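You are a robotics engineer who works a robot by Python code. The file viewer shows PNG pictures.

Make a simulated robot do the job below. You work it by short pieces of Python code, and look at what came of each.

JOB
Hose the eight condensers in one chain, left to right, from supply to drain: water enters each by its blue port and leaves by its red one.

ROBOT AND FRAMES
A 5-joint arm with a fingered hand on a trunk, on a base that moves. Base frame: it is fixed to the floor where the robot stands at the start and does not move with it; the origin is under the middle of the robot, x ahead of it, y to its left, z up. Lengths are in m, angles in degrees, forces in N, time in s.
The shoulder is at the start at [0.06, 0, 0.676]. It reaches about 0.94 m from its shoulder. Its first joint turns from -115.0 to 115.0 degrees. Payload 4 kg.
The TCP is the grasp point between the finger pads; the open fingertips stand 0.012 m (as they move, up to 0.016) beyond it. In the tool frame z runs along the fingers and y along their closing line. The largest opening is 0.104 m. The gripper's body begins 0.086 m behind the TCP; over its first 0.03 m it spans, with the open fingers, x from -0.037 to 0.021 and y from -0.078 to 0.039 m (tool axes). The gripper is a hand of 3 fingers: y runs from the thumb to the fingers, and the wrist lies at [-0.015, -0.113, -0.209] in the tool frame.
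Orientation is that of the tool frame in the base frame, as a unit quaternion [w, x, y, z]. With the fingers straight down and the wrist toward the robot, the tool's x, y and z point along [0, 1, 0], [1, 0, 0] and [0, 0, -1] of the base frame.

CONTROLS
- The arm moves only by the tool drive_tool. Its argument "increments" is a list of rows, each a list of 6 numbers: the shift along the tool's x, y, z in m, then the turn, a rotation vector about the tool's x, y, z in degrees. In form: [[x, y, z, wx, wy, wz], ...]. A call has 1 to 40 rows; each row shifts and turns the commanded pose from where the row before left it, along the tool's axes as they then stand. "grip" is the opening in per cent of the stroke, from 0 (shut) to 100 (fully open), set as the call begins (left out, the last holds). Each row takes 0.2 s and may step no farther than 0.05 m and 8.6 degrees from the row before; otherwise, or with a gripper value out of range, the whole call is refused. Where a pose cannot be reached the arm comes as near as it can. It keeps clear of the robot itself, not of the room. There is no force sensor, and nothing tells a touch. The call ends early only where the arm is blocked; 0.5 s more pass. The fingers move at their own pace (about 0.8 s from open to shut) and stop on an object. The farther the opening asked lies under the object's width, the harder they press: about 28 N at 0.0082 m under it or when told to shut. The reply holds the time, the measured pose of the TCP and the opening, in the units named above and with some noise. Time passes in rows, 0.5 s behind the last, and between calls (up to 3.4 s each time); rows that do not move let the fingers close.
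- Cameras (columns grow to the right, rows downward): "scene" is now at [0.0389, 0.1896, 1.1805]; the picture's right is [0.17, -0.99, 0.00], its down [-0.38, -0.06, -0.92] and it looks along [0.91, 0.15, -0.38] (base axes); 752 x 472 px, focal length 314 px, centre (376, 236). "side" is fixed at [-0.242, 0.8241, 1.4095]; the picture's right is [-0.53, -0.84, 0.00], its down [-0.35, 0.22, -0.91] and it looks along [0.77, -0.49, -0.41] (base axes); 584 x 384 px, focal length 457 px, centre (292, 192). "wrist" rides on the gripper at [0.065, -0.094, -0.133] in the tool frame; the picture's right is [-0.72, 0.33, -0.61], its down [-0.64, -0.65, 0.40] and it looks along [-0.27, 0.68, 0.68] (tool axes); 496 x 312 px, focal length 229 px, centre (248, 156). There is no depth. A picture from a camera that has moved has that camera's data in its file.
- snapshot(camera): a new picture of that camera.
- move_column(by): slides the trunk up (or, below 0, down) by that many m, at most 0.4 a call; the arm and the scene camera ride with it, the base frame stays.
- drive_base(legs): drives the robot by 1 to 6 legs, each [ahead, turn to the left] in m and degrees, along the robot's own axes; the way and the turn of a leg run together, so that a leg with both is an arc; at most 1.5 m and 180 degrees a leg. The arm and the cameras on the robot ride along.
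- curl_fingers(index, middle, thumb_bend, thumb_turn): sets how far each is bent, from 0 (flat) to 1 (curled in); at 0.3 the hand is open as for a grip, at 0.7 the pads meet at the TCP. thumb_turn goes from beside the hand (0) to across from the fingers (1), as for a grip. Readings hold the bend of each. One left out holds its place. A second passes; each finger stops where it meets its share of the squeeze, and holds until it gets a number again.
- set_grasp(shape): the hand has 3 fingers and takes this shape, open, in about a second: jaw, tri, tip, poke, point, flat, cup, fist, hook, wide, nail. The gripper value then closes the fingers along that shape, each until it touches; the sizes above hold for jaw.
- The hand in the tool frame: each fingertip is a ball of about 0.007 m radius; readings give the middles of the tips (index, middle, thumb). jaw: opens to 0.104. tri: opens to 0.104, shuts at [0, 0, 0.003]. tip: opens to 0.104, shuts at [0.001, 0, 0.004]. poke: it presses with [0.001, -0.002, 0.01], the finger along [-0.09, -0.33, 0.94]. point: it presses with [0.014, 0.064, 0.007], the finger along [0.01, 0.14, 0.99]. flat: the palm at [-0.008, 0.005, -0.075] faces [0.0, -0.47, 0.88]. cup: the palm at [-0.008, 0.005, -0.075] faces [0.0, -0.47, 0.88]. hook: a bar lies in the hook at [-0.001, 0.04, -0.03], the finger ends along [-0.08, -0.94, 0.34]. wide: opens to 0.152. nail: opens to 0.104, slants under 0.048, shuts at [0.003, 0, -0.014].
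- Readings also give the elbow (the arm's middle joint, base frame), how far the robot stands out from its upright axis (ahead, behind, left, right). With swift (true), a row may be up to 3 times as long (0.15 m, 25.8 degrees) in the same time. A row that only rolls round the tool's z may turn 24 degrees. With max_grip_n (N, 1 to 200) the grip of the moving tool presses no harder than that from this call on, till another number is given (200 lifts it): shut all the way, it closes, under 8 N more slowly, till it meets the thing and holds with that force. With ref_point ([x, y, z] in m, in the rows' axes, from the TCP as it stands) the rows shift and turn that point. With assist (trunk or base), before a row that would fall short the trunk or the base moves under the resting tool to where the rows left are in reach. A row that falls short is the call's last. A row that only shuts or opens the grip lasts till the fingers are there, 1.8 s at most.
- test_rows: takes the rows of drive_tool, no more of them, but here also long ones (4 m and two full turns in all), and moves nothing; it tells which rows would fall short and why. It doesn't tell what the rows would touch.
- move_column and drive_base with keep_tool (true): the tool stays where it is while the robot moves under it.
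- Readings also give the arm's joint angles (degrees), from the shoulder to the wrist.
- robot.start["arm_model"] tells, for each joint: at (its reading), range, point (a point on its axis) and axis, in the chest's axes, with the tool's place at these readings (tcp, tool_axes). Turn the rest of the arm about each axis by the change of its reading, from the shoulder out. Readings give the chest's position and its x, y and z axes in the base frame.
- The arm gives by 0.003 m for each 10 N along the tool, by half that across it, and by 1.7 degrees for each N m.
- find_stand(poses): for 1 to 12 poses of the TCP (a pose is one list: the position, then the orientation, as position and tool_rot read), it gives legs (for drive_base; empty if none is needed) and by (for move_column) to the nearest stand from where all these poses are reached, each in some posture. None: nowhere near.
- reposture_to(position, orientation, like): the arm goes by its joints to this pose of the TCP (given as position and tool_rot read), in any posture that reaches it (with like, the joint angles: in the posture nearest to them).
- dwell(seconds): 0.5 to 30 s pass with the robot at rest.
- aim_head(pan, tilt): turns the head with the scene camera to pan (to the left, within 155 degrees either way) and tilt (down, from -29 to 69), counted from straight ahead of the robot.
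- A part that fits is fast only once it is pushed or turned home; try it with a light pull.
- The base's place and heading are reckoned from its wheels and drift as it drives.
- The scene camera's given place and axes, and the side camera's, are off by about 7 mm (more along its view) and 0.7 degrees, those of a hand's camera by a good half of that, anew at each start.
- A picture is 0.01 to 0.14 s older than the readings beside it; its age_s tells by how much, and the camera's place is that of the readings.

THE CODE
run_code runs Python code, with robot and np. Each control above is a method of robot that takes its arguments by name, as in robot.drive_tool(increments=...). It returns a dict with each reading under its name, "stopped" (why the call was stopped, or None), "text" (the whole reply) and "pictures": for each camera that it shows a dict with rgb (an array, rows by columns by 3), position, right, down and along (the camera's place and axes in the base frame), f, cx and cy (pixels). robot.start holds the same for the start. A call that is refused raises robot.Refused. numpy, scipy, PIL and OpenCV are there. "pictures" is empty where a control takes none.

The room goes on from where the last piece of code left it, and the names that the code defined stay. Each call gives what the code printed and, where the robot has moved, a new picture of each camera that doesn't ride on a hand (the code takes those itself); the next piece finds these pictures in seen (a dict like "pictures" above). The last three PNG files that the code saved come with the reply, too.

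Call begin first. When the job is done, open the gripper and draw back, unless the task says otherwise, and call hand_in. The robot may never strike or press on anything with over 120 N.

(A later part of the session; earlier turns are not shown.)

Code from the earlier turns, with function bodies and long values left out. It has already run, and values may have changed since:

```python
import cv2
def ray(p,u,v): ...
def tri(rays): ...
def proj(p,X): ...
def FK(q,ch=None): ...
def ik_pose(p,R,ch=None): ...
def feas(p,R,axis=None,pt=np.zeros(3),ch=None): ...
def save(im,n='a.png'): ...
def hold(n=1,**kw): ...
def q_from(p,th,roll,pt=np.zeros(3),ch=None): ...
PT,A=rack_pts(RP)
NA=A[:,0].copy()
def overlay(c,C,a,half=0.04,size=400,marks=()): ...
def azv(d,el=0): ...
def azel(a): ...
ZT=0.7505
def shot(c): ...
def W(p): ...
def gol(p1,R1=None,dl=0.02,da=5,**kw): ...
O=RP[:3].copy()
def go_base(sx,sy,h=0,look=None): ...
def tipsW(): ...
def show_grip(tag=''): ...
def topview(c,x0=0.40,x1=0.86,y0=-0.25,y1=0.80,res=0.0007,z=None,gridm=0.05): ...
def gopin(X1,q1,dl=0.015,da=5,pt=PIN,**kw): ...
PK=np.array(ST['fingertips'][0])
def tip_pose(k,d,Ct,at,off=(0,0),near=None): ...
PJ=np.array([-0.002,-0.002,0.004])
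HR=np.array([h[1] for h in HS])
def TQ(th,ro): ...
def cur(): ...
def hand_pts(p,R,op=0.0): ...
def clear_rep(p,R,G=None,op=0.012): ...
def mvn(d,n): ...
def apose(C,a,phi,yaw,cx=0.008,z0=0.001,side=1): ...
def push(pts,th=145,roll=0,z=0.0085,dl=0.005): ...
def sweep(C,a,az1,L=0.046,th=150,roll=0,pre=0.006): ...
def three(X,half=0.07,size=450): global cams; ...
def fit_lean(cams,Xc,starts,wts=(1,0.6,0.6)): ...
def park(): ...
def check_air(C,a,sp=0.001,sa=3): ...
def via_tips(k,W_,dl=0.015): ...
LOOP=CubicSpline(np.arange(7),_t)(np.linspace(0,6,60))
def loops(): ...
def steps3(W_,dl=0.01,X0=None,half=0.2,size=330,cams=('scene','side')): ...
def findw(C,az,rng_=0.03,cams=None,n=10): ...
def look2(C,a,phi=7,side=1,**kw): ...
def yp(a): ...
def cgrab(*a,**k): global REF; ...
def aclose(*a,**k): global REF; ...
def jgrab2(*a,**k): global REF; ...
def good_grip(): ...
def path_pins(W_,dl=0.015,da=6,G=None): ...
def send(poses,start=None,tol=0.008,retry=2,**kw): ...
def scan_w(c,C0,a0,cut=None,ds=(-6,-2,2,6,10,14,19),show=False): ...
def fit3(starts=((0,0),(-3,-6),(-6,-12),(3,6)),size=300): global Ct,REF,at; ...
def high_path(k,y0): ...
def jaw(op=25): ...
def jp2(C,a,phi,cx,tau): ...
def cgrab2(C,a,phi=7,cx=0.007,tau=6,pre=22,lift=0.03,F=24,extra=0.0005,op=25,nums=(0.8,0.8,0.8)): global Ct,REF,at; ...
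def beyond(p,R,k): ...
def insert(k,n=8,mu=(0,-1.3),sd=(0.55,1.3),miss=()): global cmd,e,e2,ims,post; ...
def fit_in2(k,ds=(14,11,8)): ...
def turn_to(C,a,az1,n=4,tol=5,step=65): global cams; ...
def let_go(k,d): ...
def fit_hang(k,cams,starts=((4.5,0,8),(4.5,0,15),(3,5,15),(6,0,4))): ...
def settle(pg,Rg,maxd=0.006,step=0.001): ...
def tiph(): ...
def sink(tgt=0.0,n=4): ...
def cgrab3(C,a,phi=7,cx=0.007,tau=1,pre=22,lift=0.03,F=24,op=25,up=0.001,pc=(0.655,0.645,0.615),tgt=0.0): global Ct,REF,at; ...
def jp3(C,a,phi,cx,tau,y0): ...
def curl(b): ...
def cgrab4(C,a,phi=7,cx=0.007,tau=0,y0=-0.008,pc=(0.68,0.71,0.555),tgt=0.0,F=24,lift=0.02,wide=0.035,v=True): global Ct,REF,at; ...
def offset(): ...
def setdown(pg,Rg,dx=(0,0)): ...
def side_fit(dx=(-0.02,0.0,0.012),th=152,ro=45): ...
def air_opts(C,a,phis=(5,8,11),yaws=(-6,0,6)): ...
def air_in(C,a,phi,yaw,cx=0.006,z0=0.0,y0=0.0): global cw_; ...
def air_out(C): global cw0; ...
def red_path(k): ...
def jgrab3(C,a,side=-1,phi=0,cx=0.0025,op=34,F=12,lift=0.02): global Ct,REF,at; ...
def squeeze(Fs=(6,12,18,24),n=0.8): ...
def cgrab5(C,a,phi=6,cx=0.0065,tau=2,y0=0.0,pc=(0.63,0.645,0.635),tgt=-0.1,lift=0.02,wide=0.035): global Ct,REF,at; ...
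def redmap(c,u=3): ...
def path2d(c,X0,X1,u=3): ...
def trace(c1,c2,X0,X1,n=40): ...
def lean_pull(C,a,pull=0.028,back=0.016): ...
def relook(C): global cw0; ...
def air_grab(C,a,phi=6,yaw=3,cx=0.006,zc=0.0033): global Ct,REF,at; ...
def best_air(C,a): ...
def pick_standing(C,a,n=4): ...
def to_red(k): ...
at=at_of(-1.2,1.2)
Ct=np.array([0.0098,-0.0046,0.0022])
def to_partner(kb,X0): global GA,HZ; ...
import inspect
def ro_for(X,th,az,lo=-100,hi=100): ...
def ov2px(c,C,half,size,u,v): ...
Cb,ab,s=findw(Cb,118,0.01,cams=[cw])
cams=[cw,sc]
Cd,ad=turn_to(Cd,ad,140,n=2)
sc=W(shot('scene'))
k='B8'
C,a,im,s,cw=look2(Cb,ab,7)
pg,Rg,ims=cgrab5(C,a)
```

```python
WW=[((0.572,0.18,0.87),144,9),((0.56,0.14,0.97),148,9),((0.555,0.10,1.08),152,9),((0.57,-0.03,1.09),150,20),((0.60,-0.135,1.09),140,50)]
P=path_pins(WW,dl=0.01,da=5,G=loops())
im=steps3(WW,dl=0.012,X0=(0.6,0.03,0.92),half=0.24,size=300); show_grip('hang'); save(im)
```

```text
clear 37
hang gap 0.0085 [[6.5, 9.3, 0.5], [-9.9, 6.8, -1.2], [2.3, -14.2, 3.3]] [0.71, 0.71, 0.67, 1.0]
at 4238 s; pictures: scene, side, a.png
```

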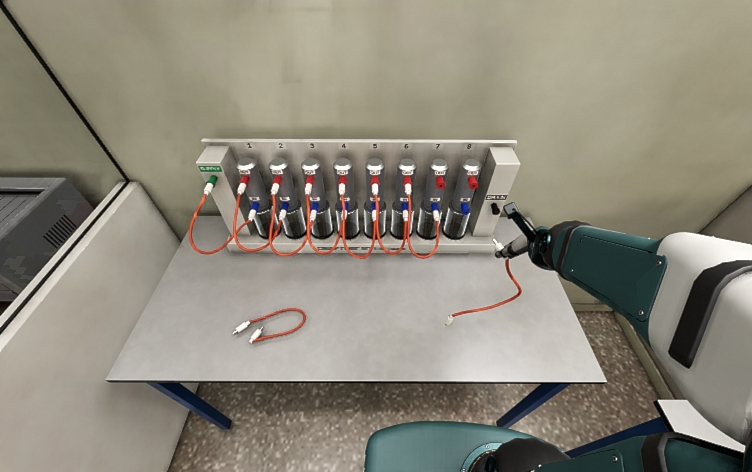

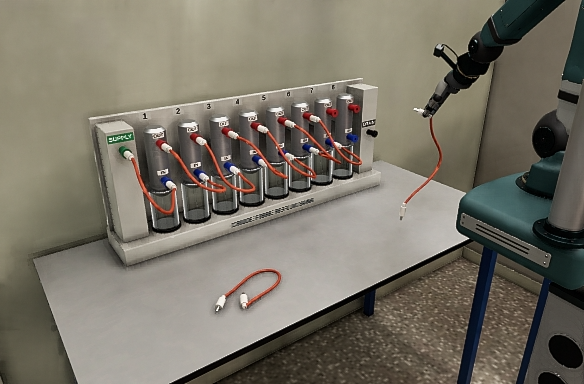

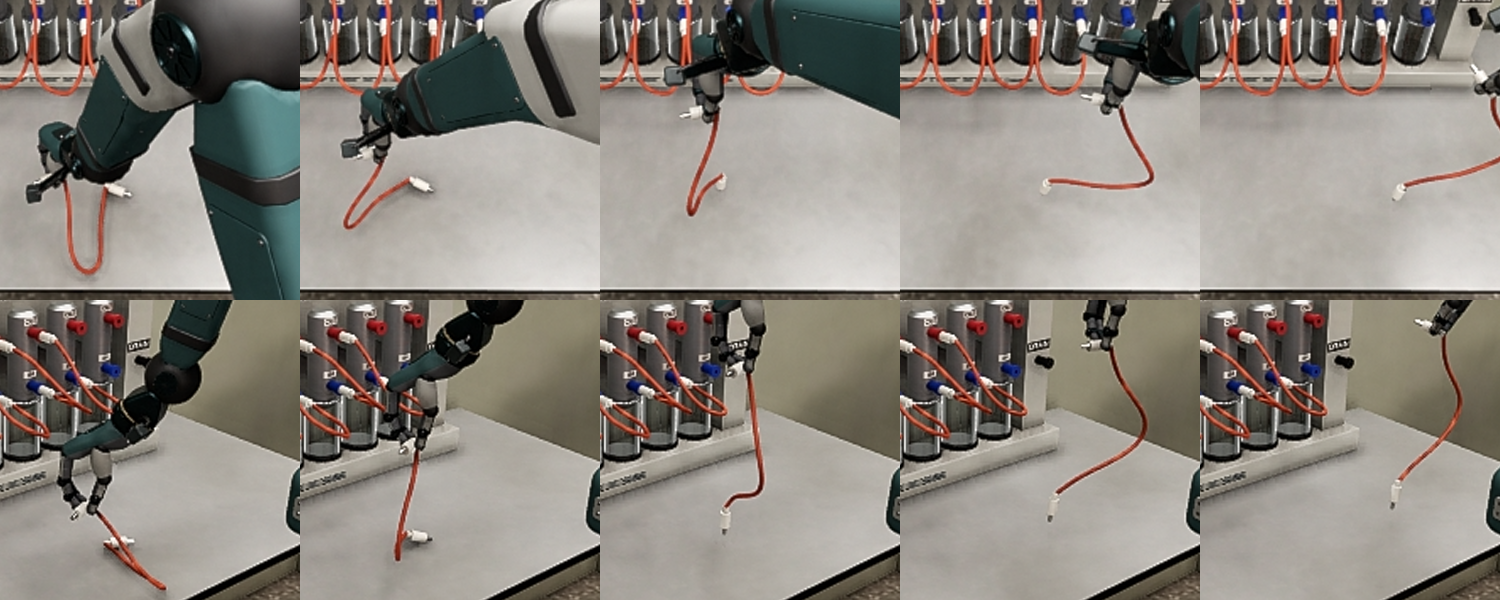

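```python
send(path_pins([((0.68,-0.14,1.08),125,68),((PT[k][0]-0.095,PT[k][1]-0.005,1.06),115,72)],dl=0.012,da=5,G=loops())); hold(2)
im=fit3(size=400); print('offset %.1f'%offset()); show_grip('front'); save(im)
for d in (0.014,-0.014):
    o=tip_pose(k,d,Ct,at,off=(0,0),near=np.array([-10,30,70,70,95])); print(d,o[0].round(3),o[2].round(0),o[3:],clear_rep(o[0],o[1],loops()))
```

```text
clear 136
in hand [ 9.3 -3.1  5.7] yaw 4.1 phi 9.3 beta 9.9 [52.5, 47.6, 35.2] gap 0.0084 [82, 84, 77, 85]
offset 2.9
front gap 0.0084 [[6.5, 9.3, 0.5], [-9.9, 6.8, -1.2], [2.3, -14.2, 3.3]] [0.71, 0.71, 0.67, 1.0]
0.014 [ 0.824 -0.132  0.952] [ 8. 45. 80. 45. 80.] (np.float64(35.64931393299746),) table 177 rack -5 hose 69
-0.014 [ 0.852 -0.131  0.952] [ 7. 49. 72. 49. 81.] (np.float64(27.423917612961347),) table 177 rack -33 hose 69
at 4245 s; pictures: scene, side, a.png
```

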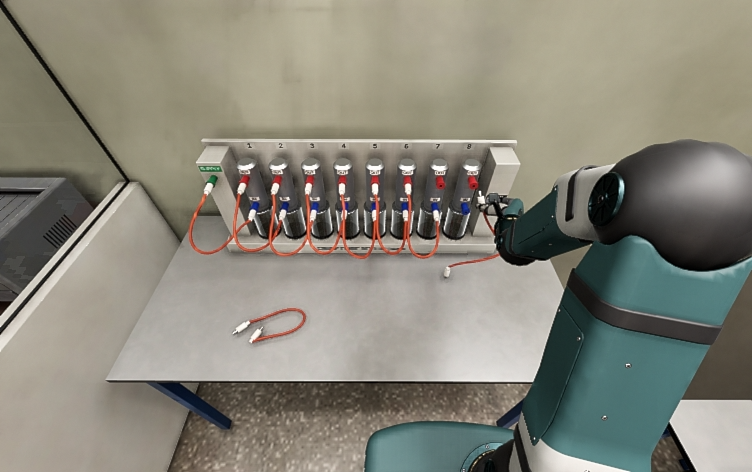

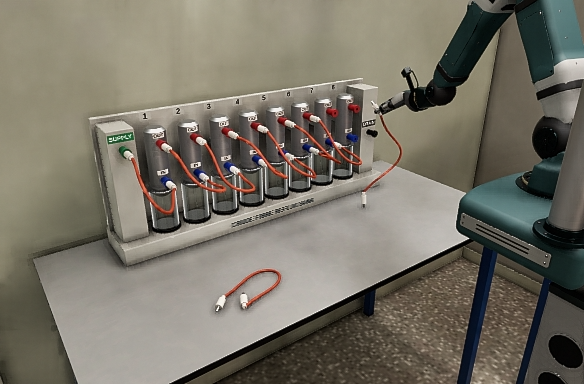

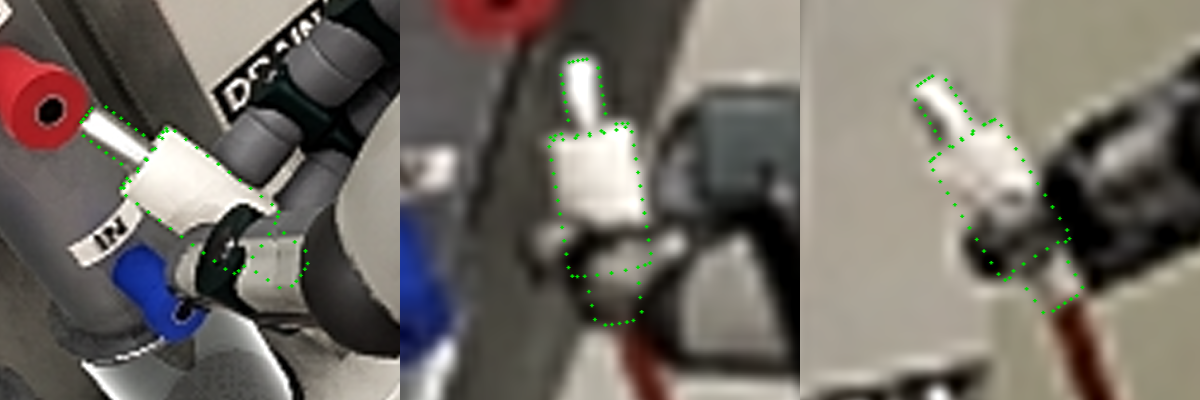

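```python
for d,oy,oz in [(0.03,0.025,0.07),(0.018,0.025,0.04),(0.016,0.012,0.012),(0.0,0,0),(-0.016,0,0)]:
    o=tip_pose(k,d,Ct,at,off=(oy,oz),near=np.array([-10,30,70,70,95])); hp=hand_pts(o[0],o[1],0.012); m=(hp[:,1]-HR<-0.17)
    j=np.argmax(np.where(m,hp[:,0]+HR,0)); j2=np.argmax(hp[:,0]+HR); print(d,hp[j].round(3),HR[j],hp[j2].round(3),HR[j2])
sd=W(shot('side')); sc=W(shot('scene'))
print(PT['D'],PT['B8'],PT['R8'],PT['S'],NA)
for x in (0.89,0.90,0.91,0.92,0.93): print(x,proj(sd,np.array([x,-0.216,0.985])).round(1))
save(np.hstack([overlay(sd,PT['D']+[0,0.03,0.03],None,0.14,600,marks=[PT['D'],PT['B8'],PT['R8']]),overlay(sc,PT['D']+[0,0.03,0.03],None,0.14,600,marks=[PT['D'],PT['B8'],PT['R8']])]))
```

```text
0.03 [ 0.815 -0.163  1.024] 0.009 [ 0.845 -0.105  1.205] 0.018
0.018 [ 0.827 -0.162  0.994] 0.009 [ 0.857 -0.105  1.175] 0.018
0.016 [ 0.829 -0.175  0.966] 0.009 [ 0.86  -0.117  1.147] 0.018
0.0 [ 0.846 -0.186  0.954] 0.009 [ 0.877 -0.127  1.135] 0.018
-0.016 [ 0.862 -0.185  0.954] 0.009 [ 0.893 -0.127  1.135] 0.018
[ 0.881  -0.2157  0.9508] [ 0.8755 -0.1239  0.9508] [ 0.8755 -0.1239  1.0508] [0.8315 0.6109 1.0508] [0.9982 0.0598 0.    ]
0.89 [374.2 123.8]
0.9 [372.2 123.1]
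0.91 [370.3 122.4]
0.92 [368.3 121.7]
0.93 [366.4 121.1]
at 4246 s; pictures: a.png
```

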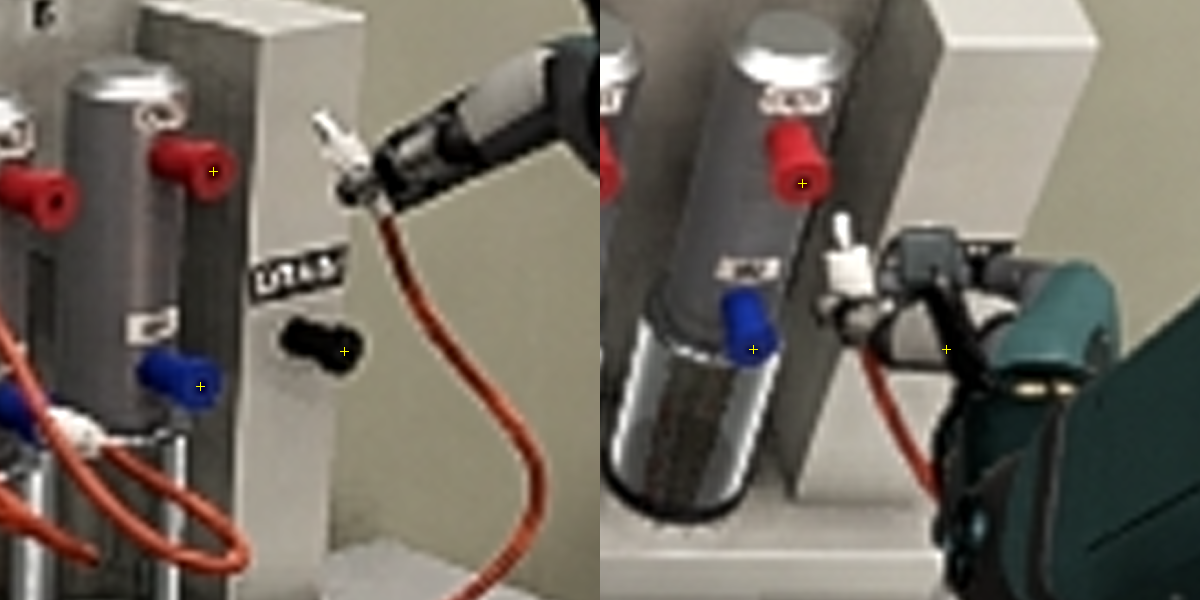

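```python
via_tips(k,[(0.03,0.025,0.07),(0.018,0.025,0.04),(0.016,0.012,0.012),(0.013,0,0)]); show_grip('at')
done,im=insert(k,n=7,mu=(0.1,-0.5),sd=(0.7,1.3)); print(done); save(im)
```

```text
at gap 0.0082 [[6.5, 9.3, 0.5], [-9.9, 6.8, -1.2], [2.3, -14.2, 3.3]] [0.71, 0.71, 0.67, 1.0]
peck (np.float64(0.0), np.float64(-0.6)) from [-3.1 -0.2 -0.8] rigid [ 1.5 -0.6 -1.1] seen [ 1.4 -0.5 -1.5] [ 0.3 -2.8] 37.5 0.0082
entered True
start rigid [ 1.6 -0.6 -1.1] seen [ 1.4 -0.5 -1.6] [ 0.5 -2.5] 34.7 0.0082
cmd 4.3 rigid [ 3.5 -1.  -0.6] seen [ 3.  -0.6 -1. ] [ 0.8 -2.9] 29.0 0.0082
cmd 6.8 rigid [ 6.1 -0.8 -0.5] seen [ 6.2 -0.5  1. ] [-0.3  0.5] 26.9 0.0083
cmd 9.3 rigid [ 7.6 -0.9 -0.2] seen [ 4.7  0.1 -0.7] [ 1.  -3.7] 26.6 0.0083
cmd 11.3 rigid [ 9.  -0.7  0.3] seen [ 8.  -0.2  1. ] [ 0.2 -1.1] 17.3 0.0086
cmd 13.3 rigid [10.2 -0.8 -0.1] seen [ 9.7 -0.2  0.6] [ 0.3 -1.1] 12.3 0.0086
cmd 15.3 rigid [11.  -0.8 -0.3] seen [9.9 0.1 0.2] [ 0.6 -1.8] 13.4 0.0087
cmd 17.3 rigid [14.1 -0.6 -0. ] seen [12.9 -0.4  0.8] [ 0.3 -1.1] 24.2 0.0087
cmd 19.3 rigid [15.2 -0.7 -0.6] seen [14.9 -0.5 -0. ] [ 0.4 -1.4] 14.7 0.0087
cmd 21.3 rigid [15.4 -0.7 -0.6] seen [14.3 -0.3  0.3] [ 0.2 -1. ] 13.8 0.0087
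relaxed rigid [15.  -0.5 -0.3] seen [14.5 -0.4  0.4] [ 0.3 -0.9] 23.4 0.0086
pull rigid [14.3 -0.6 -0.1] seen [13.4  0.   0.2] [ 0.5 -1.6] 22.3 0.0086
B8 tip [13.6 -0.5  1.7] ang [-0.2  4.2] [52.1]
seat 13.617140474592798
True
at 4269 s; pictures: scene, side, a.png
```

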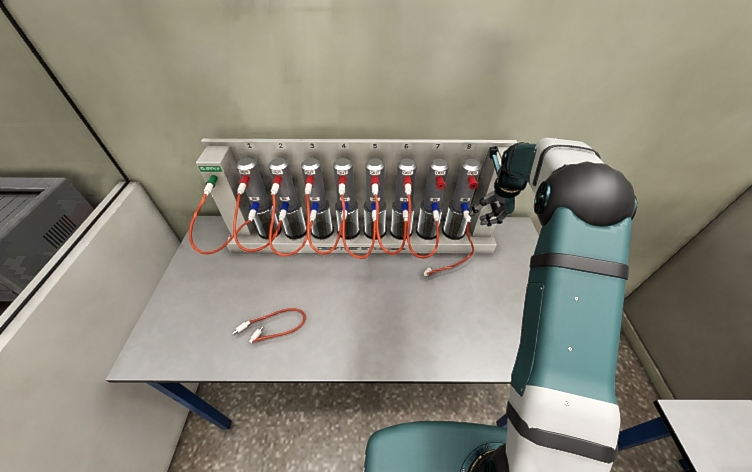

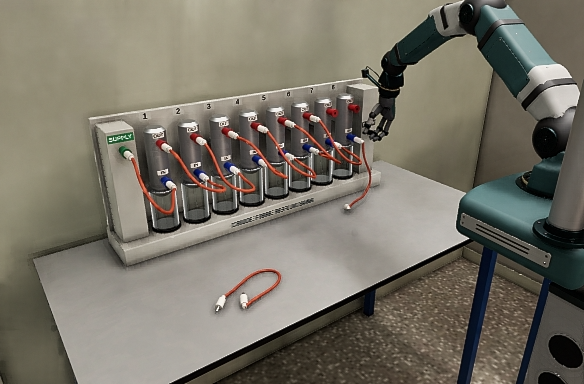

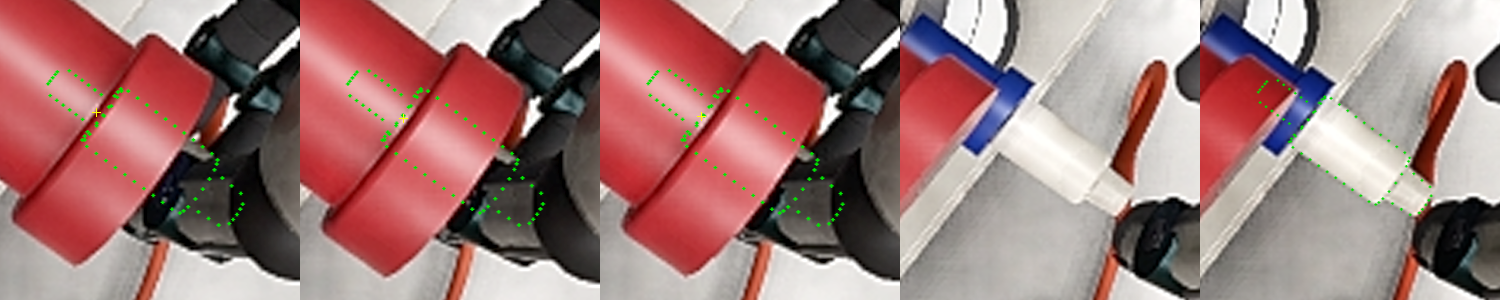

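```python
sc=W(shot('scene')); sd=W(shot('side')); X0,e_=tri([ray(sc,428,272.5),ray(sd,347.5,207.5)]); print(X0,e_)
save(np.hstack([overlay(c,X0,None,0.06,500,marks=[X0]) for c in (sc,sd)]))
```

```text
[ 0.7808 -0.0278  0.7629] [0.0002, 0.0002]
at 4269 s; pictures: a.png
```

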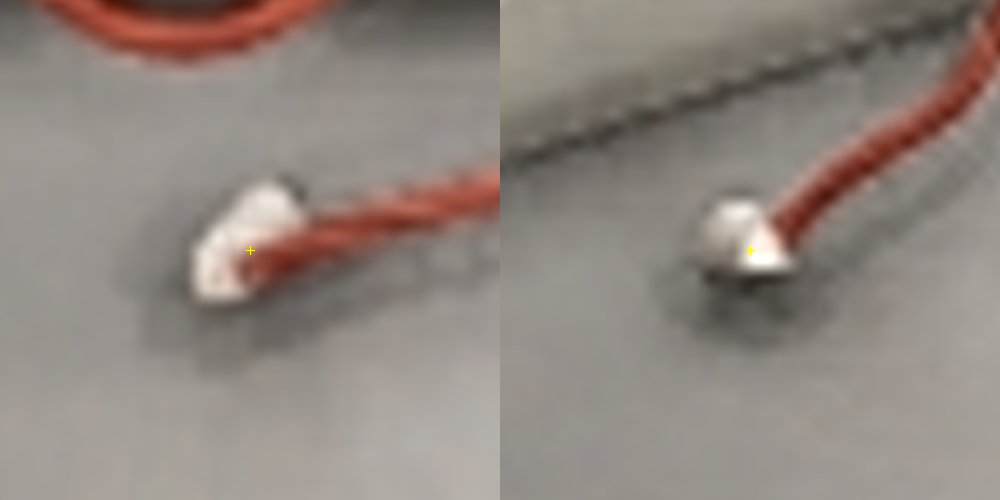

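```python
y=PT[k][1]; mvn([-20,-10,45],4)
gopin([0.69,y-0.08,1.05],TQ(152,45),pt=PJ,dl=0.025,da=7)
gopin([0.60,y-0.05,1.02],TQ(160,15),pt=PJ,dl=0.025,da=7)
sc=W(shot('scene')); sd=W(shot('side'))
C,a,s=fit_lean([sc,sd],np.array([0.783,-0.029,0.764]),[(-35,-25),(-30,-15),(-45,-35),(-20,-30)],wts=(1,1))
HZ=trace(sc,sd,PT[k]-NA*0.04,C-a*0.026); GA=np.vstack([loops(),HZ]); print(HZ[::4].round(3))
save(np.hstack([overlay(c,np.array([0.77,y+0.04,0.86]),None,0.15,500,marks=list(HZ)+[C]) for c in (sc,sd)]+[np.vstack([overlay(c,C,a,0.04,250) for c in (sc,sd)])]))
```

```text
[ 0.7818 -0.0267  0.766 ] [-28.1 -25.7] [39.6, 42.1]
[ 0.7819 -0.0267  0.7659] [-28.2 -25.6] [39.5, 42.1]
[ 0.7817 -0.0267  0.766 ] [-28.3 -25.8] [39.5, 42.4]
[ 0.7819 -0.0267  0.7659] [-27.9 -25.8] [39.6, 42.1]
[[ 0.836 -0.127  0.947]
 [ 0.837 -0.13   0.915]
 [ 0.839 -0.143  0.878]
 [ 0.839 -0.162  0.839]
 [ 0.838 -0.168  0.801]
 [ 0.825 -0.147  0.78 ]
 [ 0.816 -0.122  0.767]
 [ 0.798 -0.093  0.77 ]
 [ 0.783 -0.064  0.775]
 [ 0.773 -0.038  0.773]]
at 4274 s; pictures: scene, side, a.png
```

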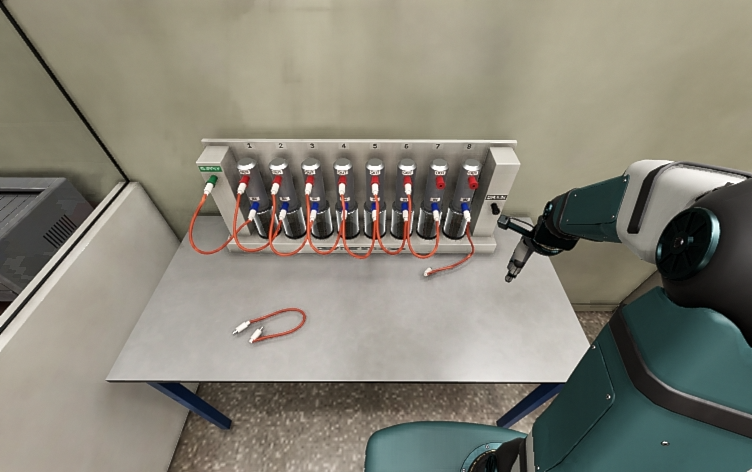

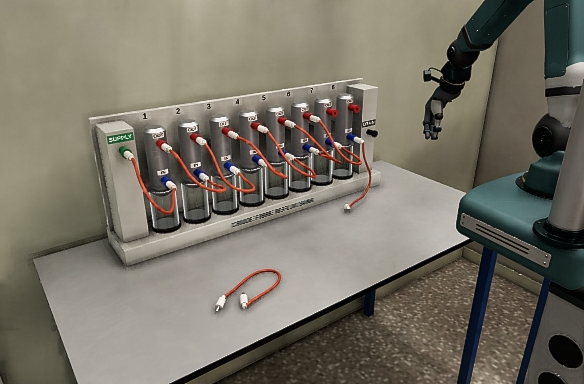

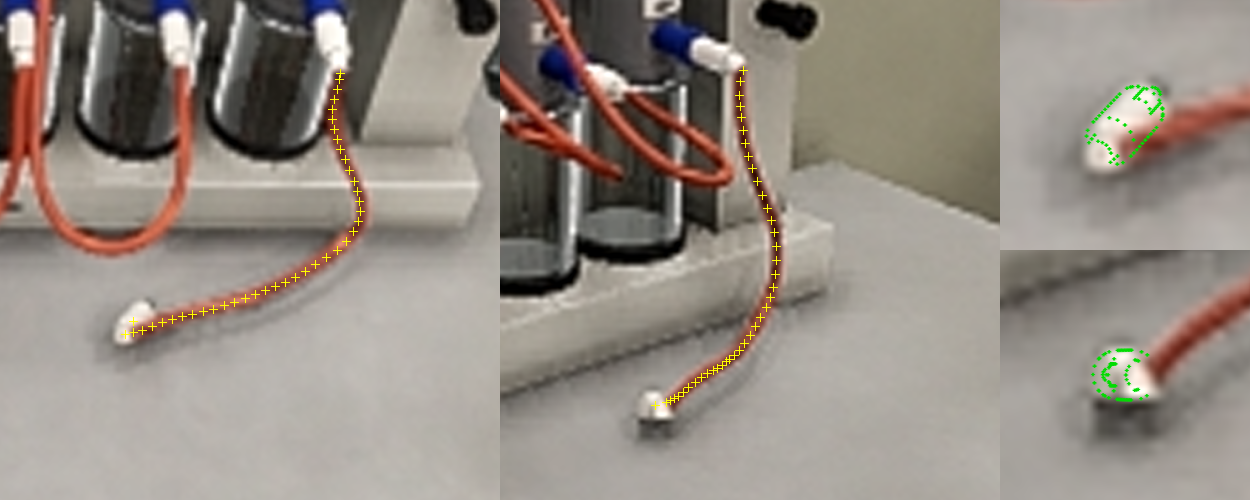

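```python
L67=trace(sc,sd,PT['R6']-NA*0.04,PT['B7']-NA*0.04); print(L67[::4].round(3))
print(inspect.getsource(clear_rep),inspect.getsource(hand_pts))
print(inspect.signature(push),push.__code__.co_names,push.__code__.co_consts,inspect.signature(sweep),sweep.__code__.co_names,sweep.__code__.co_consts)
G2=np.vstack([L67,HZ[:14]])
for X in [(0.812,-0.072),(0.775,0.005),(0.77,-0.10),(0.74,-0.14)]:
    for th,ro in [(138,0),(128,0),(120,0),(128,-30),(128,25)]:
        q,x=q_from(np.array([*X,0.762]),th,ro,PJ); p,R=FK(q); print(X,th,ro,clear_rep(p,R,G2))
```

```text
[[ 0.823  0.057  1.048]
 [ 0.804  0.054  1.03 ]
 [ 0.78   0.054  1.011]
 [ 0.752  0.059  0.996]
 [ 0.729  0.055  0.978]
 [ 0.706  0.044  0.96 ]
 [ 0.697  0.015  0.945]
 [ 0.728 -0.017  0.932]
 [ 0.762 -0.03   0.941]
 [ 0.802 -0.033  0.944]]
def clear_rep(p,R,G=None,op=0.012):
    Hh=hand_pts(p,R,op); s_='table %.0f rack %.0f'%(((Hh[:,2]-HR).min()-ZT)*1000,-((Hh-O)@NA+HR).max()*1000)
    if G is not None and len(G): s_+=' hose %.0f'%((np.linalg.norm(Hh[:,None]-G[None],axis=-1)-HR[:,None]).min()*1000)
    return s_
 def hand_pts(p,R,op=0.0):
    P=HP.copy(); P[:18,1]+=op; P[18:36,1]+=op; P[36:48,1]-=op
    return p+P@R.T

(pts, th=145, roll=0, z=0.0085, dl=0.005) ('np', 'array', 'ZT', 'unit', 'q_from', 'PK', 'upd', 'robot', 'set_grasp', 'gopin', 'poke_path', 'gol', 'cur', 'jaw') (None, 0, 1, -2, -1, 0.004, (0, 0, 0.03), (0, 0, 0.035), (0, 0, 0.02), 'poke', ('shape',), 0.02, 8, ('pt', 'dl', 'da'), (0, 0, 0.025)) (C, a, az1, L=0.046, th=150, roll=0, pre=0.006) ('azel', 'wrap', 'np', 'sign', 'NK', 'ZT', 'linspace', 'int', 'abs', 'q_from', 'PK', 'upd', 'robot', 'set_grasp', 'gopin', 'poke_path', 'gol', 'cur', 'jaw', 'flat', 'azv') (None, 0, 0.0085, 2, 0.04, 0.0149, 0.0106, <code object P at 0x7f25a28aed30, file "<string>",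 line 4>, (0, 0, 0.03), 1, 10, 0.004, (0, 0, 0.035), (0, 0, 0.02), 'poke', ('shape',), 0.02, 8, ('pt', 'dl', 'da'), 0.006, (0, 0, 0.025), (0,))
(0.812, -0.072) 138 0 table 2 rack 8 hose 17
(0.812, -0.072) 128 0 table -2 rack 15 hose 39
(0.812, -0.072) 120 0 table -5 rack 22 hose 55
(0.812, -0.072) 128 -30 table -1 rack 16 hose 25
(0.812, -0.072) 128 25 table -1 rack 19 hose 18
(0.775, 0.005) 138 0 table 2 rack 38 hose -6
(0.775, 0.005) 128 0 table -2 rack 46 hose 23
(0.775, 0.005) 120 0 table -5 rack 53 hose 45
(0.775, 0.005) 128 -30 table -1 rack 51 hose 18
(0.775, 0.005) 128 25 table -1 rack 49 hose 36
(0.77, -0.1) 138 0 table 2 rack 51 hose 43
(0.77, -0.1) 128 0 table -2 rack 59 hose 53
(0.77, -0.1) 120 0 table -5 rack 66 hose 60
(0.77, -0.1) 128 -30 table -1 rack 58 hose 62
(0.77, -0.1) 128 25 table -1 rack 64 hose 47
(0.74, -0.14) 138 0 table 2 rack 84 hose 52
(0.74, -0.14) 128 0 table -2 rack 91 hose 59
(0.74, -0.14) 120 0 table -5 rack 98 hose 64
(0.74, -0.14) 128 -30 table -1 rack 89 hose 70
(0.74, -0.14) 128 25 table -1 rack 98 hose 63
at 4274 s; pictures: none, as the robot has not moved
```

```python
GA=np.vstack([loops()[:-len(LOOP)],L67,HZ])
send(path_pins([((0.60,-0.12,0.93),150,5),((0.66,-0.08,0.85),135,0),((0.725,-0.055,0.815),128,0)],dl=0.02,da=7,G=GA)); hold(1)
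im=three(C,0.07,450)
C,a,s=fit_lean(cams,C,[(-28,-25),(-32,-18)],wts=(1,0.5,0.5)); print(PK)
save(np.vstack([im,np.hstack([overlay(c,C,a,0.05,450) for c in cams])]))
```

```text
clear 26
[ 0.7842 -0.0277  0.7642] [-28.  -19.9] [48.3, 36.5, 34.5]
[ 0.7843 -0.0278  0.7641] [-28.1 -19.8] [48.6, 36.4, 34.2]
[ 0.0034 -0.0003  0.0027]
at 4278 s; pictures: scene, side, a.png
```

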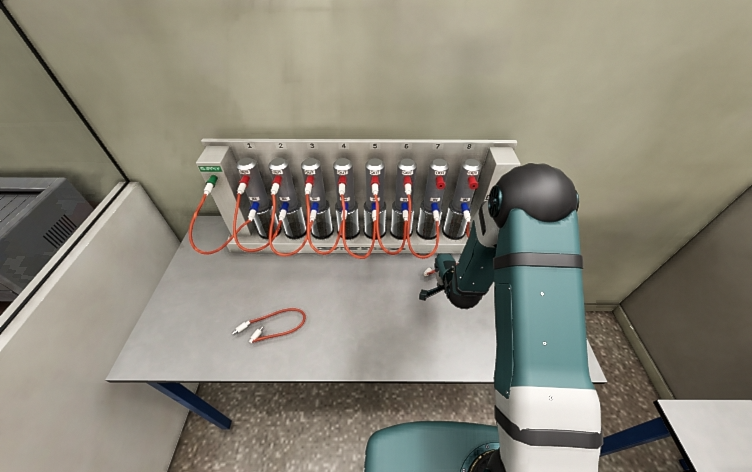

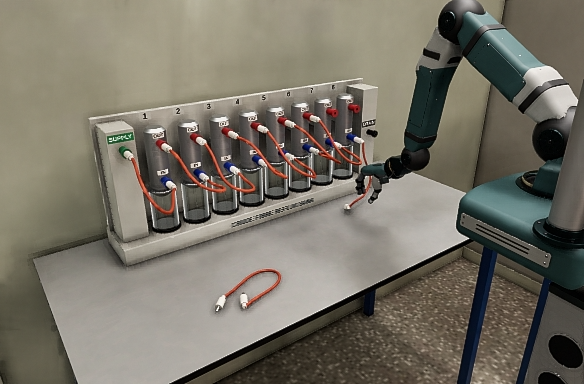

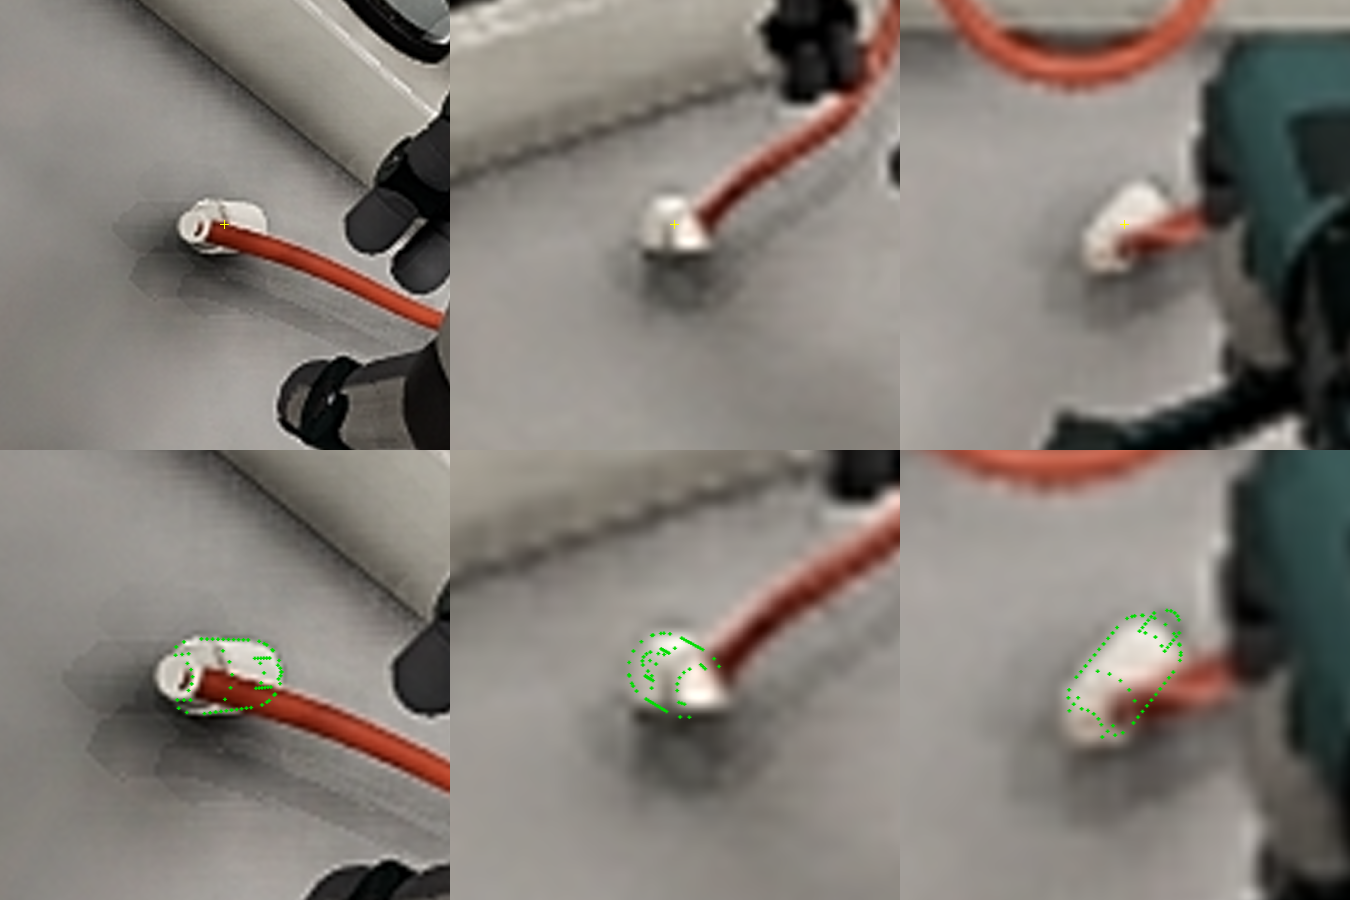

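```python
N0=np.array([0.7625,-0.016])
pts=[N0+0.0465*azv(t)[:2] for t in np.linspace(-48,35,9)]
push(pts,th=130,z=0.0085)
p,R=cur(); X=p+R@PJ; send(path_pins([((0.735,-0.035,0.815),128,0)],dl=0.015,da=7,G=GA)); hold(1)
im=three(np.array([0.775,0.0,0.765]),0.07,450); save(im)
```

```text
clear -20
at 4296 s; pictures: scene, side, a.png
```

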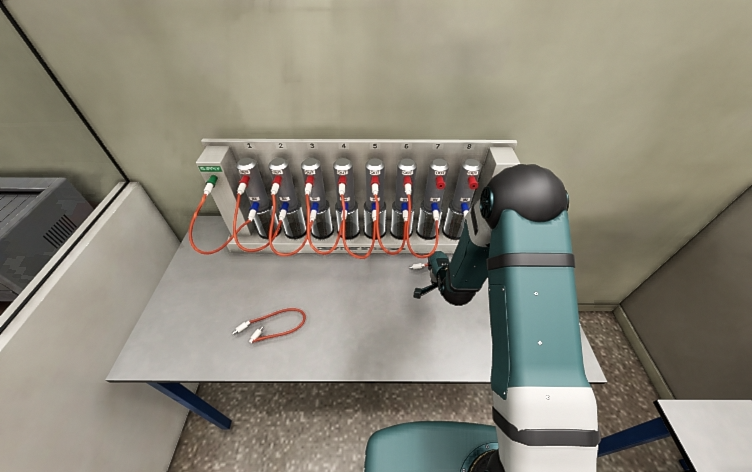

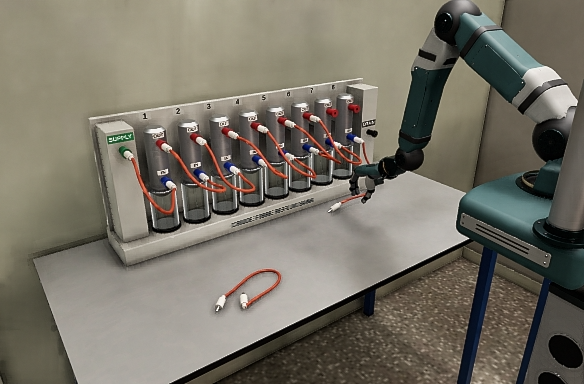

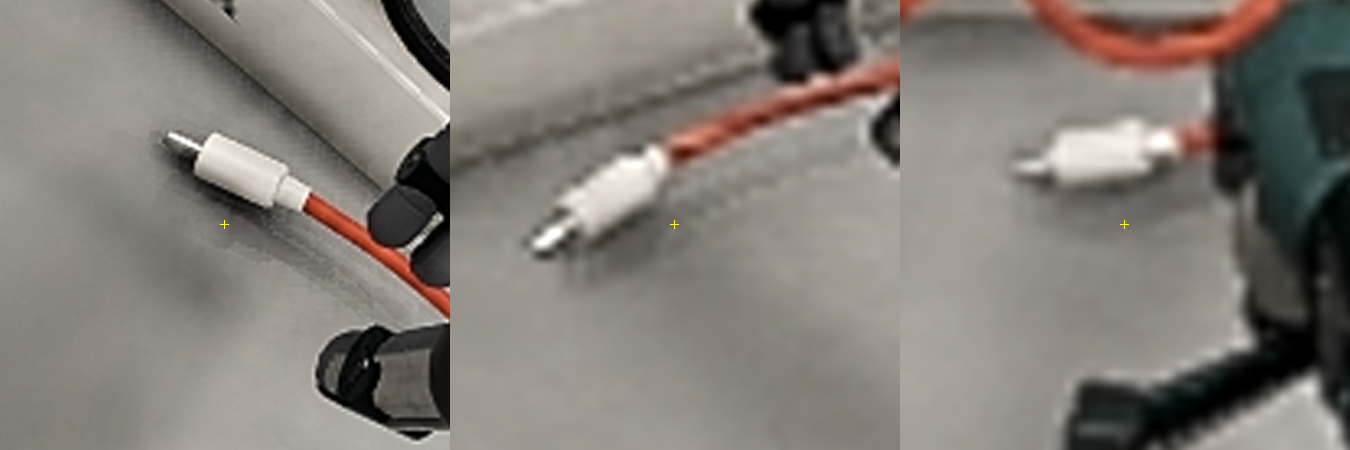

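```python
C,a,s=fit_lean(cams,np.array([0.799,0.006,0.764]),[(92,-20),(98,-25),(85,-15)],wts=(1,0.5,0.5))
if s[0]<45: C,a,s=fit_lean(cams,C,[tuple(azel(a))]*2,wts=(1,0.5,0.5))
save(np.hstack([overlay(c,C,a,0.05,450) for c in cams]))
GA=np.vstack([loops()[:-len(LOOP)],L67])
for phi in (3,7,11,15):
    for yaw in (-8,-4,0,4,8):
        try:
            pg,Rg,qg,m=apose(C,a,phi,yaw,0.0065,0.002); T=pg+np.array([[0.006,0.015,0.004],[-0.011,0.015,0.004],[0,-0.015,0.003]])@Rg.T
            print(phi,yaw,qg.round(0),round(qg[1:4].sum()),clear_rep(pg,Rg,GA),((T[:,2]-ZT)*1000).round(1))
        except Exception as ex: print(phi,yaw,'-')
```

```text
[0.803  0.0058 0.7639] [ 86.4 -22.5] [62.7, 56.8, 55.1]
[0.803  0.0058 0.7638] [ 87.2 -22.2] [62.9, 56.7, 55.2]
[0.8029 0.0058 0.7639] [ 86.1 -22.8] [62.9, 56.7, 54.9]
3 -8 -
3 -4 [  -8.   96.   83. -112.  -19.] 68 table -87 rack 50 hose 98 [27.9 33.   2.1]
3 0 [  -8.   92.   88. -107.  -22.] 73 table -75 rack 49 hose 95 [26.7 32.8  2.7]
3 4 [  -8.   88.   93. -103.  -25.] 79 table -63 rack 47 hose 93 [25.3 32.4  3.4]
3 8 [ -8.  85.  97. -97. -28.] 84 table -49 rack 45 hose 92 [23.9 31.8  4.3]
7 -8 [  -7.   95.   85. -110.  -13.] 70 table -76 rack 50 hose 93 [28.4 32.1  2. ]
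7 -4 [  -7.   90.   91. -105.  -16.] 76 table -61 rack 48 hose 89 [27.2 31.9  2.5]
7 0 [  -8.   86.   95. -100.  -19.] 82 table -48 rack 46 hose 87 [25.9 31.4  3.2]
7 4 [ -8.  82.  99. -94. -22.] 87 table -33 rack 44 hose 87 [24.4 30.8  4.1]
7 8 [ -8.  78. 102. -87. -24.] 93 table -18 rack 42 hose 83 [22.9 29.9  5.1]
11 -8 [  -7.   89.   93. -103.  -11.] 78 table -46 rack 47 hose 86 [27.7 30.7  2.5]
11 -4 [ -7.  85.  97. -97. -13.] 84 table -32 rack 45 hose 83 [26.3 30.2  3.2]
11 0 [ -7.  80. 100. -91. -16.] 90 table -17 rack 43 hose 82 [24.9 29.5  4.1]
11 4 [ -8.  76. 103. -83. -18.] 96 table -10 rack 41 hose 76 [23.3 28.5  5.1]
11 8 [ -8.  72. 105. -75. -20.] 103 table -8 rack 39 hose 69 [21.6 27.3  6.4]
15 -8 [ -7.  83.  98. -95.  -7.] 87 table -18 rack 44 hose 82 [26.7 28.9  3.3]
15 -4 [ -7.  79. 102. -88. -10.] 93 table -12 rack 42 hose 77 [25.2 28.1  4.2]
15 0 [ -7.  74. 104. -79. -12.] 99 table -10 rack 40 hose 71 [23.6 27.   5.3]
15 4 [ -7.  70. 106. -70. -13.] 106 table -8 rack 38 hose 62 [21.8 25.7  6.6]
15 8 [ -7.  66. 106. -59. -15.] 113 table -5 rack 33 hose 45 [19.9 23.9  8.1]
at 4296 s; pictures: a.png
```

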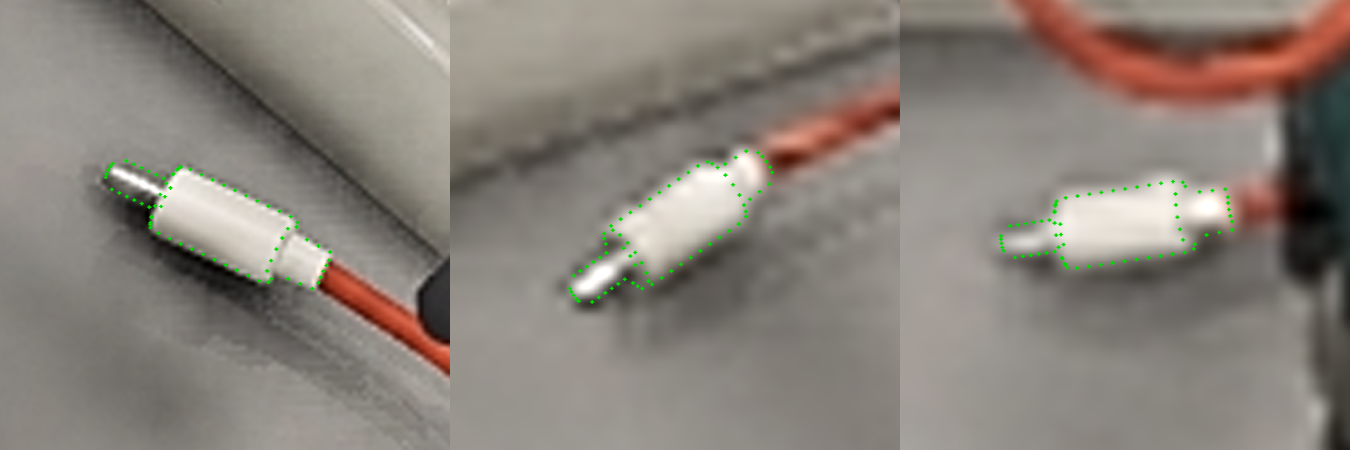

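```python
N0=(C-a*0.025)[:2]
pts=[N0+0.0465*azv(t)[:2] for t in np.linspace(68,100,5)]; print(np.round(pts,3))
for X in (pts[0],pts[-1]):
    q,x=q_from(np.array([*X,0.762]),124,0,PJ); print(clear_rep(*FK(q),GA))
push(pts,th=126,z=0.0085)
send(path_pins([((0.745,-0.025,0.812),126,0)],dl=0.015,da=7)); hold(1)
im=three(C,0.07,450)
C,a,s=fit_lean(cams,C+[-0.01,0,0],[(110,-22),(100,-25),(120,-20)],wts=(1,0.5,0.5))
save(np.hstack([overlay(c,C,a,0.06,450) for c in cams]))
```

```text
[[0.819 0.026]
 [0.813 0.028]
 [0.807 0.029]
 [0.8   0.029]
 [0.794 0.029]]
table -4 rack 4 hose 0
table -4 rack 29 hose 16
[0.7975 0.0024 0.7634] [117.9 -18.6] [64.0, 41.5, 55.8]
[0.7974 0.0024 0.7634] [116.8 -19.7] [63.1, 40.5, 55.5]
[0.7975 0.0024 0.7633] [118.  -18.4] [63.8, 41.7, 55.9]
at 4311 s; pictures: scene, side, a.png
```

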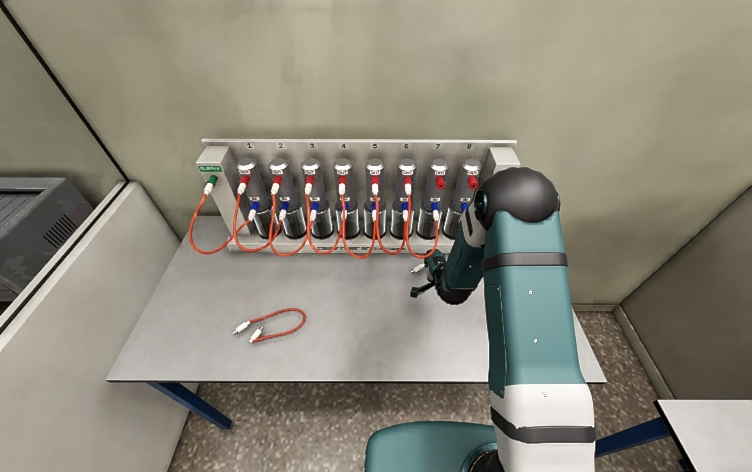

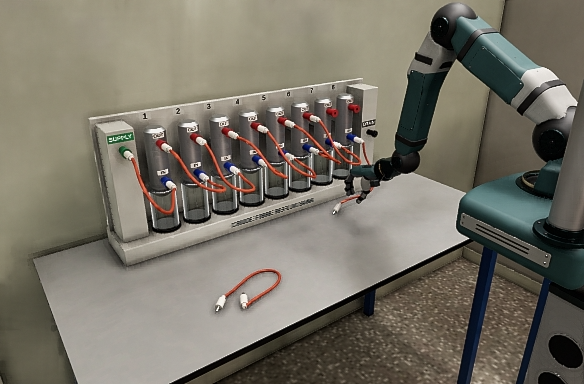

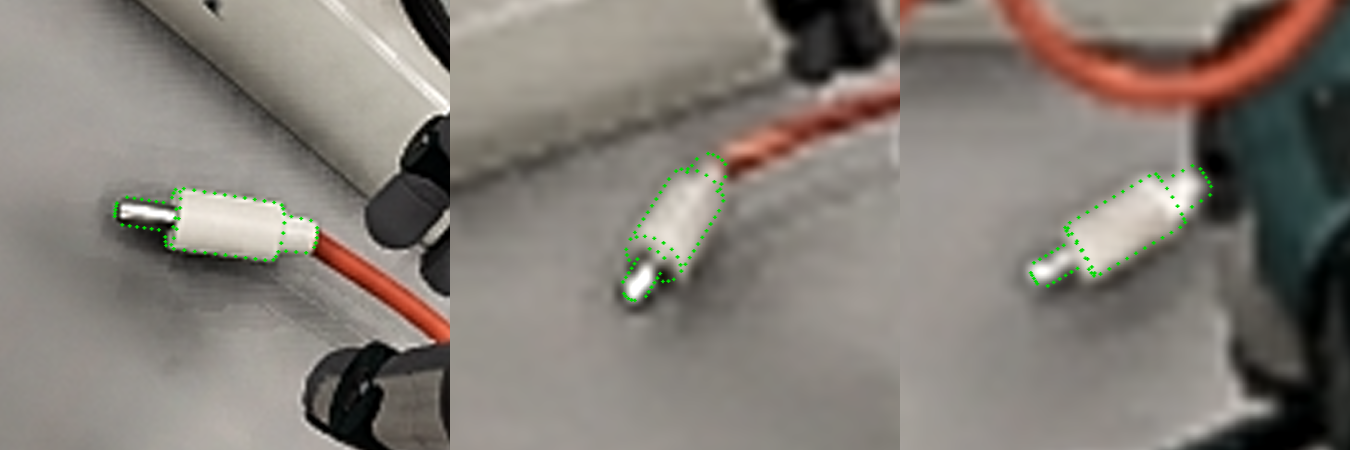

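```python
for phi in (-3,0,3,6):
    for yaw in (-8,-4,0,4):
        try:
            pg,Rg,qg,m=apose(C,a,phi,yaw,0.0065,0.002); T=pg+np.array([[0.006,0.015,0.004],[-0.011,0.015,0.004],[0,-0.015,0.003]])@Rg.T
            print(phi,yaw,qg.round(0),round(qg[1:4].sum()),clear_rep(pg,Rg,GA),((T[:,2]-ZT)*1000).round(1))
        except Exception as ex: print(phi,yaw,'-')
print(clear_rep(*cur(),GA),O)
```

```text
-3 -8 [ -8.  63. 106. -48. -22.] 121 table -2 rack 29 hose 23 [16.2 21.7  9.4]
-3 -4 [ -8.  61. 104. -40. -26.] 126 table 0 rack 26 hose 8 [14.5 20.5 10.8]
-3 0 [ -8.  60. 103. -32. -29.] 131 table 2 rack 23 hose -8 [12.9 19.2 12.1]
-3 4 [ -8.  60. 100. -24. -32.] 136 table 4 rack 20 hose -24 [11.4 17.7 13.5]
0 -8 [ -7.  61. 104. -39. -21.] 127 table -0 rack 24 hose 7 [15.1 20.  10.6]
0 -4 [ -8.  60. 102. -31. -24.] 131 table 2 rack 21 hose -9 [13.5 18.8 11.9]
0 0 [ -8.  59. 100. -23. -28.] 136 table 4 rack 19 hose -24 [12.  17.4 13.2]
0 4 [ -8.  59.  97. -15. -31.] 141 table 3 rack 16 hose -35 [10.5 15.9 14.6]
3 -8 [ -7.  60. 102. -30. -20.] 132 table 2 rack 20 hose -9 [14.  18.3 11.7]
3 -4 [ -8.  59. 100. -22. -23.] 137 table 4 rack 17 hose -24 [12.5 17.  13. ]
3 0 [ -8.  59.  96. -14. -26.] 142 table 4 rack 15 hose -36 [11.  15.6 14.4]
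3 4 [ -8.  60.  93.  -6. -29.] 147 table 2 rack 12 hose -27 [ 9.6 14.1 15.7]
6 -8 [ -7.  59.  99. -22. -18.] 137 table 4 rack 16 hose -23 [12.9 16.5 12.9]
6 -4 [ -7.  59.  96. -13. -21.] 142 table 4 rack 13 hose -35 [11.4 15.2 14.2]
6 0 [ -8.  60.  92.  -5. -24.] 147 table 2 rack 11 hose -27 [10.  13.8 15.5]
6 4 [ -8.  61.  88.   4. -26.] 152 table 0 rack 8 hose -19 [ 8.7 12.3 16.9]
table 47 rack 80 hose 5 [0.8562 0.1976 0.9508]
at 4311 s; pictures: none, as the robot has not moved
```

```python
phi,yaw,cx,zc=3,-12,0.0062,0.0018
pg,Rg,qg,m=apose(C,a,phi,yaw,cx,zc-cx*np.sin(np.radians(phi))); print(qg.round(0),qg[1:4].sum(),clear_rep(pg,Rg,GA,op=0.007))
hold(1,grip=29,max_grip_n=6); ims=[]
for i,(b,up) in enumerate(((0.030,0.004),(0.012,0.002),(0.0,0.0))):
    pp,Rp=feas(pg-Rg[:,2]*b+[0,0,up],Rg)
    if i==0: gopin(pp+Rp@PJ,ik_pose(pp,Rp)[0],pt=PJ,dl=0.01,da=6)
    else: gol(pp,Rp,dl=0.006)
    hold(1); C_,a_,im=check_air(C,a); ims.append(im)
p,R=cur(); Cc=R.T@(C_-p); ac=R.T@a_; print('in tool',(Cc*1000).round(1),np.round(yp(ac),1),'prior',(R.T@(C-p)*1000).round(1),((tipsW()[:,2]-ZT)*1000).round(1))
save(np.vstack(ims))
```

```text
[ -7.  61. 104. -38. -16.] 126.99720994492205 table -0 rack 28 hose 7
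check d [-0.3  0.4 -1.1] [116.  -20.1] score 29 -> 42 of 52
check d [ 0.4  0.9 -2.4] [117.6 -19.2] score 17 -> 42 of 53
check d [-0.1  0.4 -1.6] [116.5 -20.3] score 18 -> 42 of 49
in tool [ 6.1 -2.4  4.1] [-10.8   5.2] prior [ 5.3 -2.1  2.7] [17.1 20.9  8.5]
at 4317 s; pictures: scene, side, a.png
```

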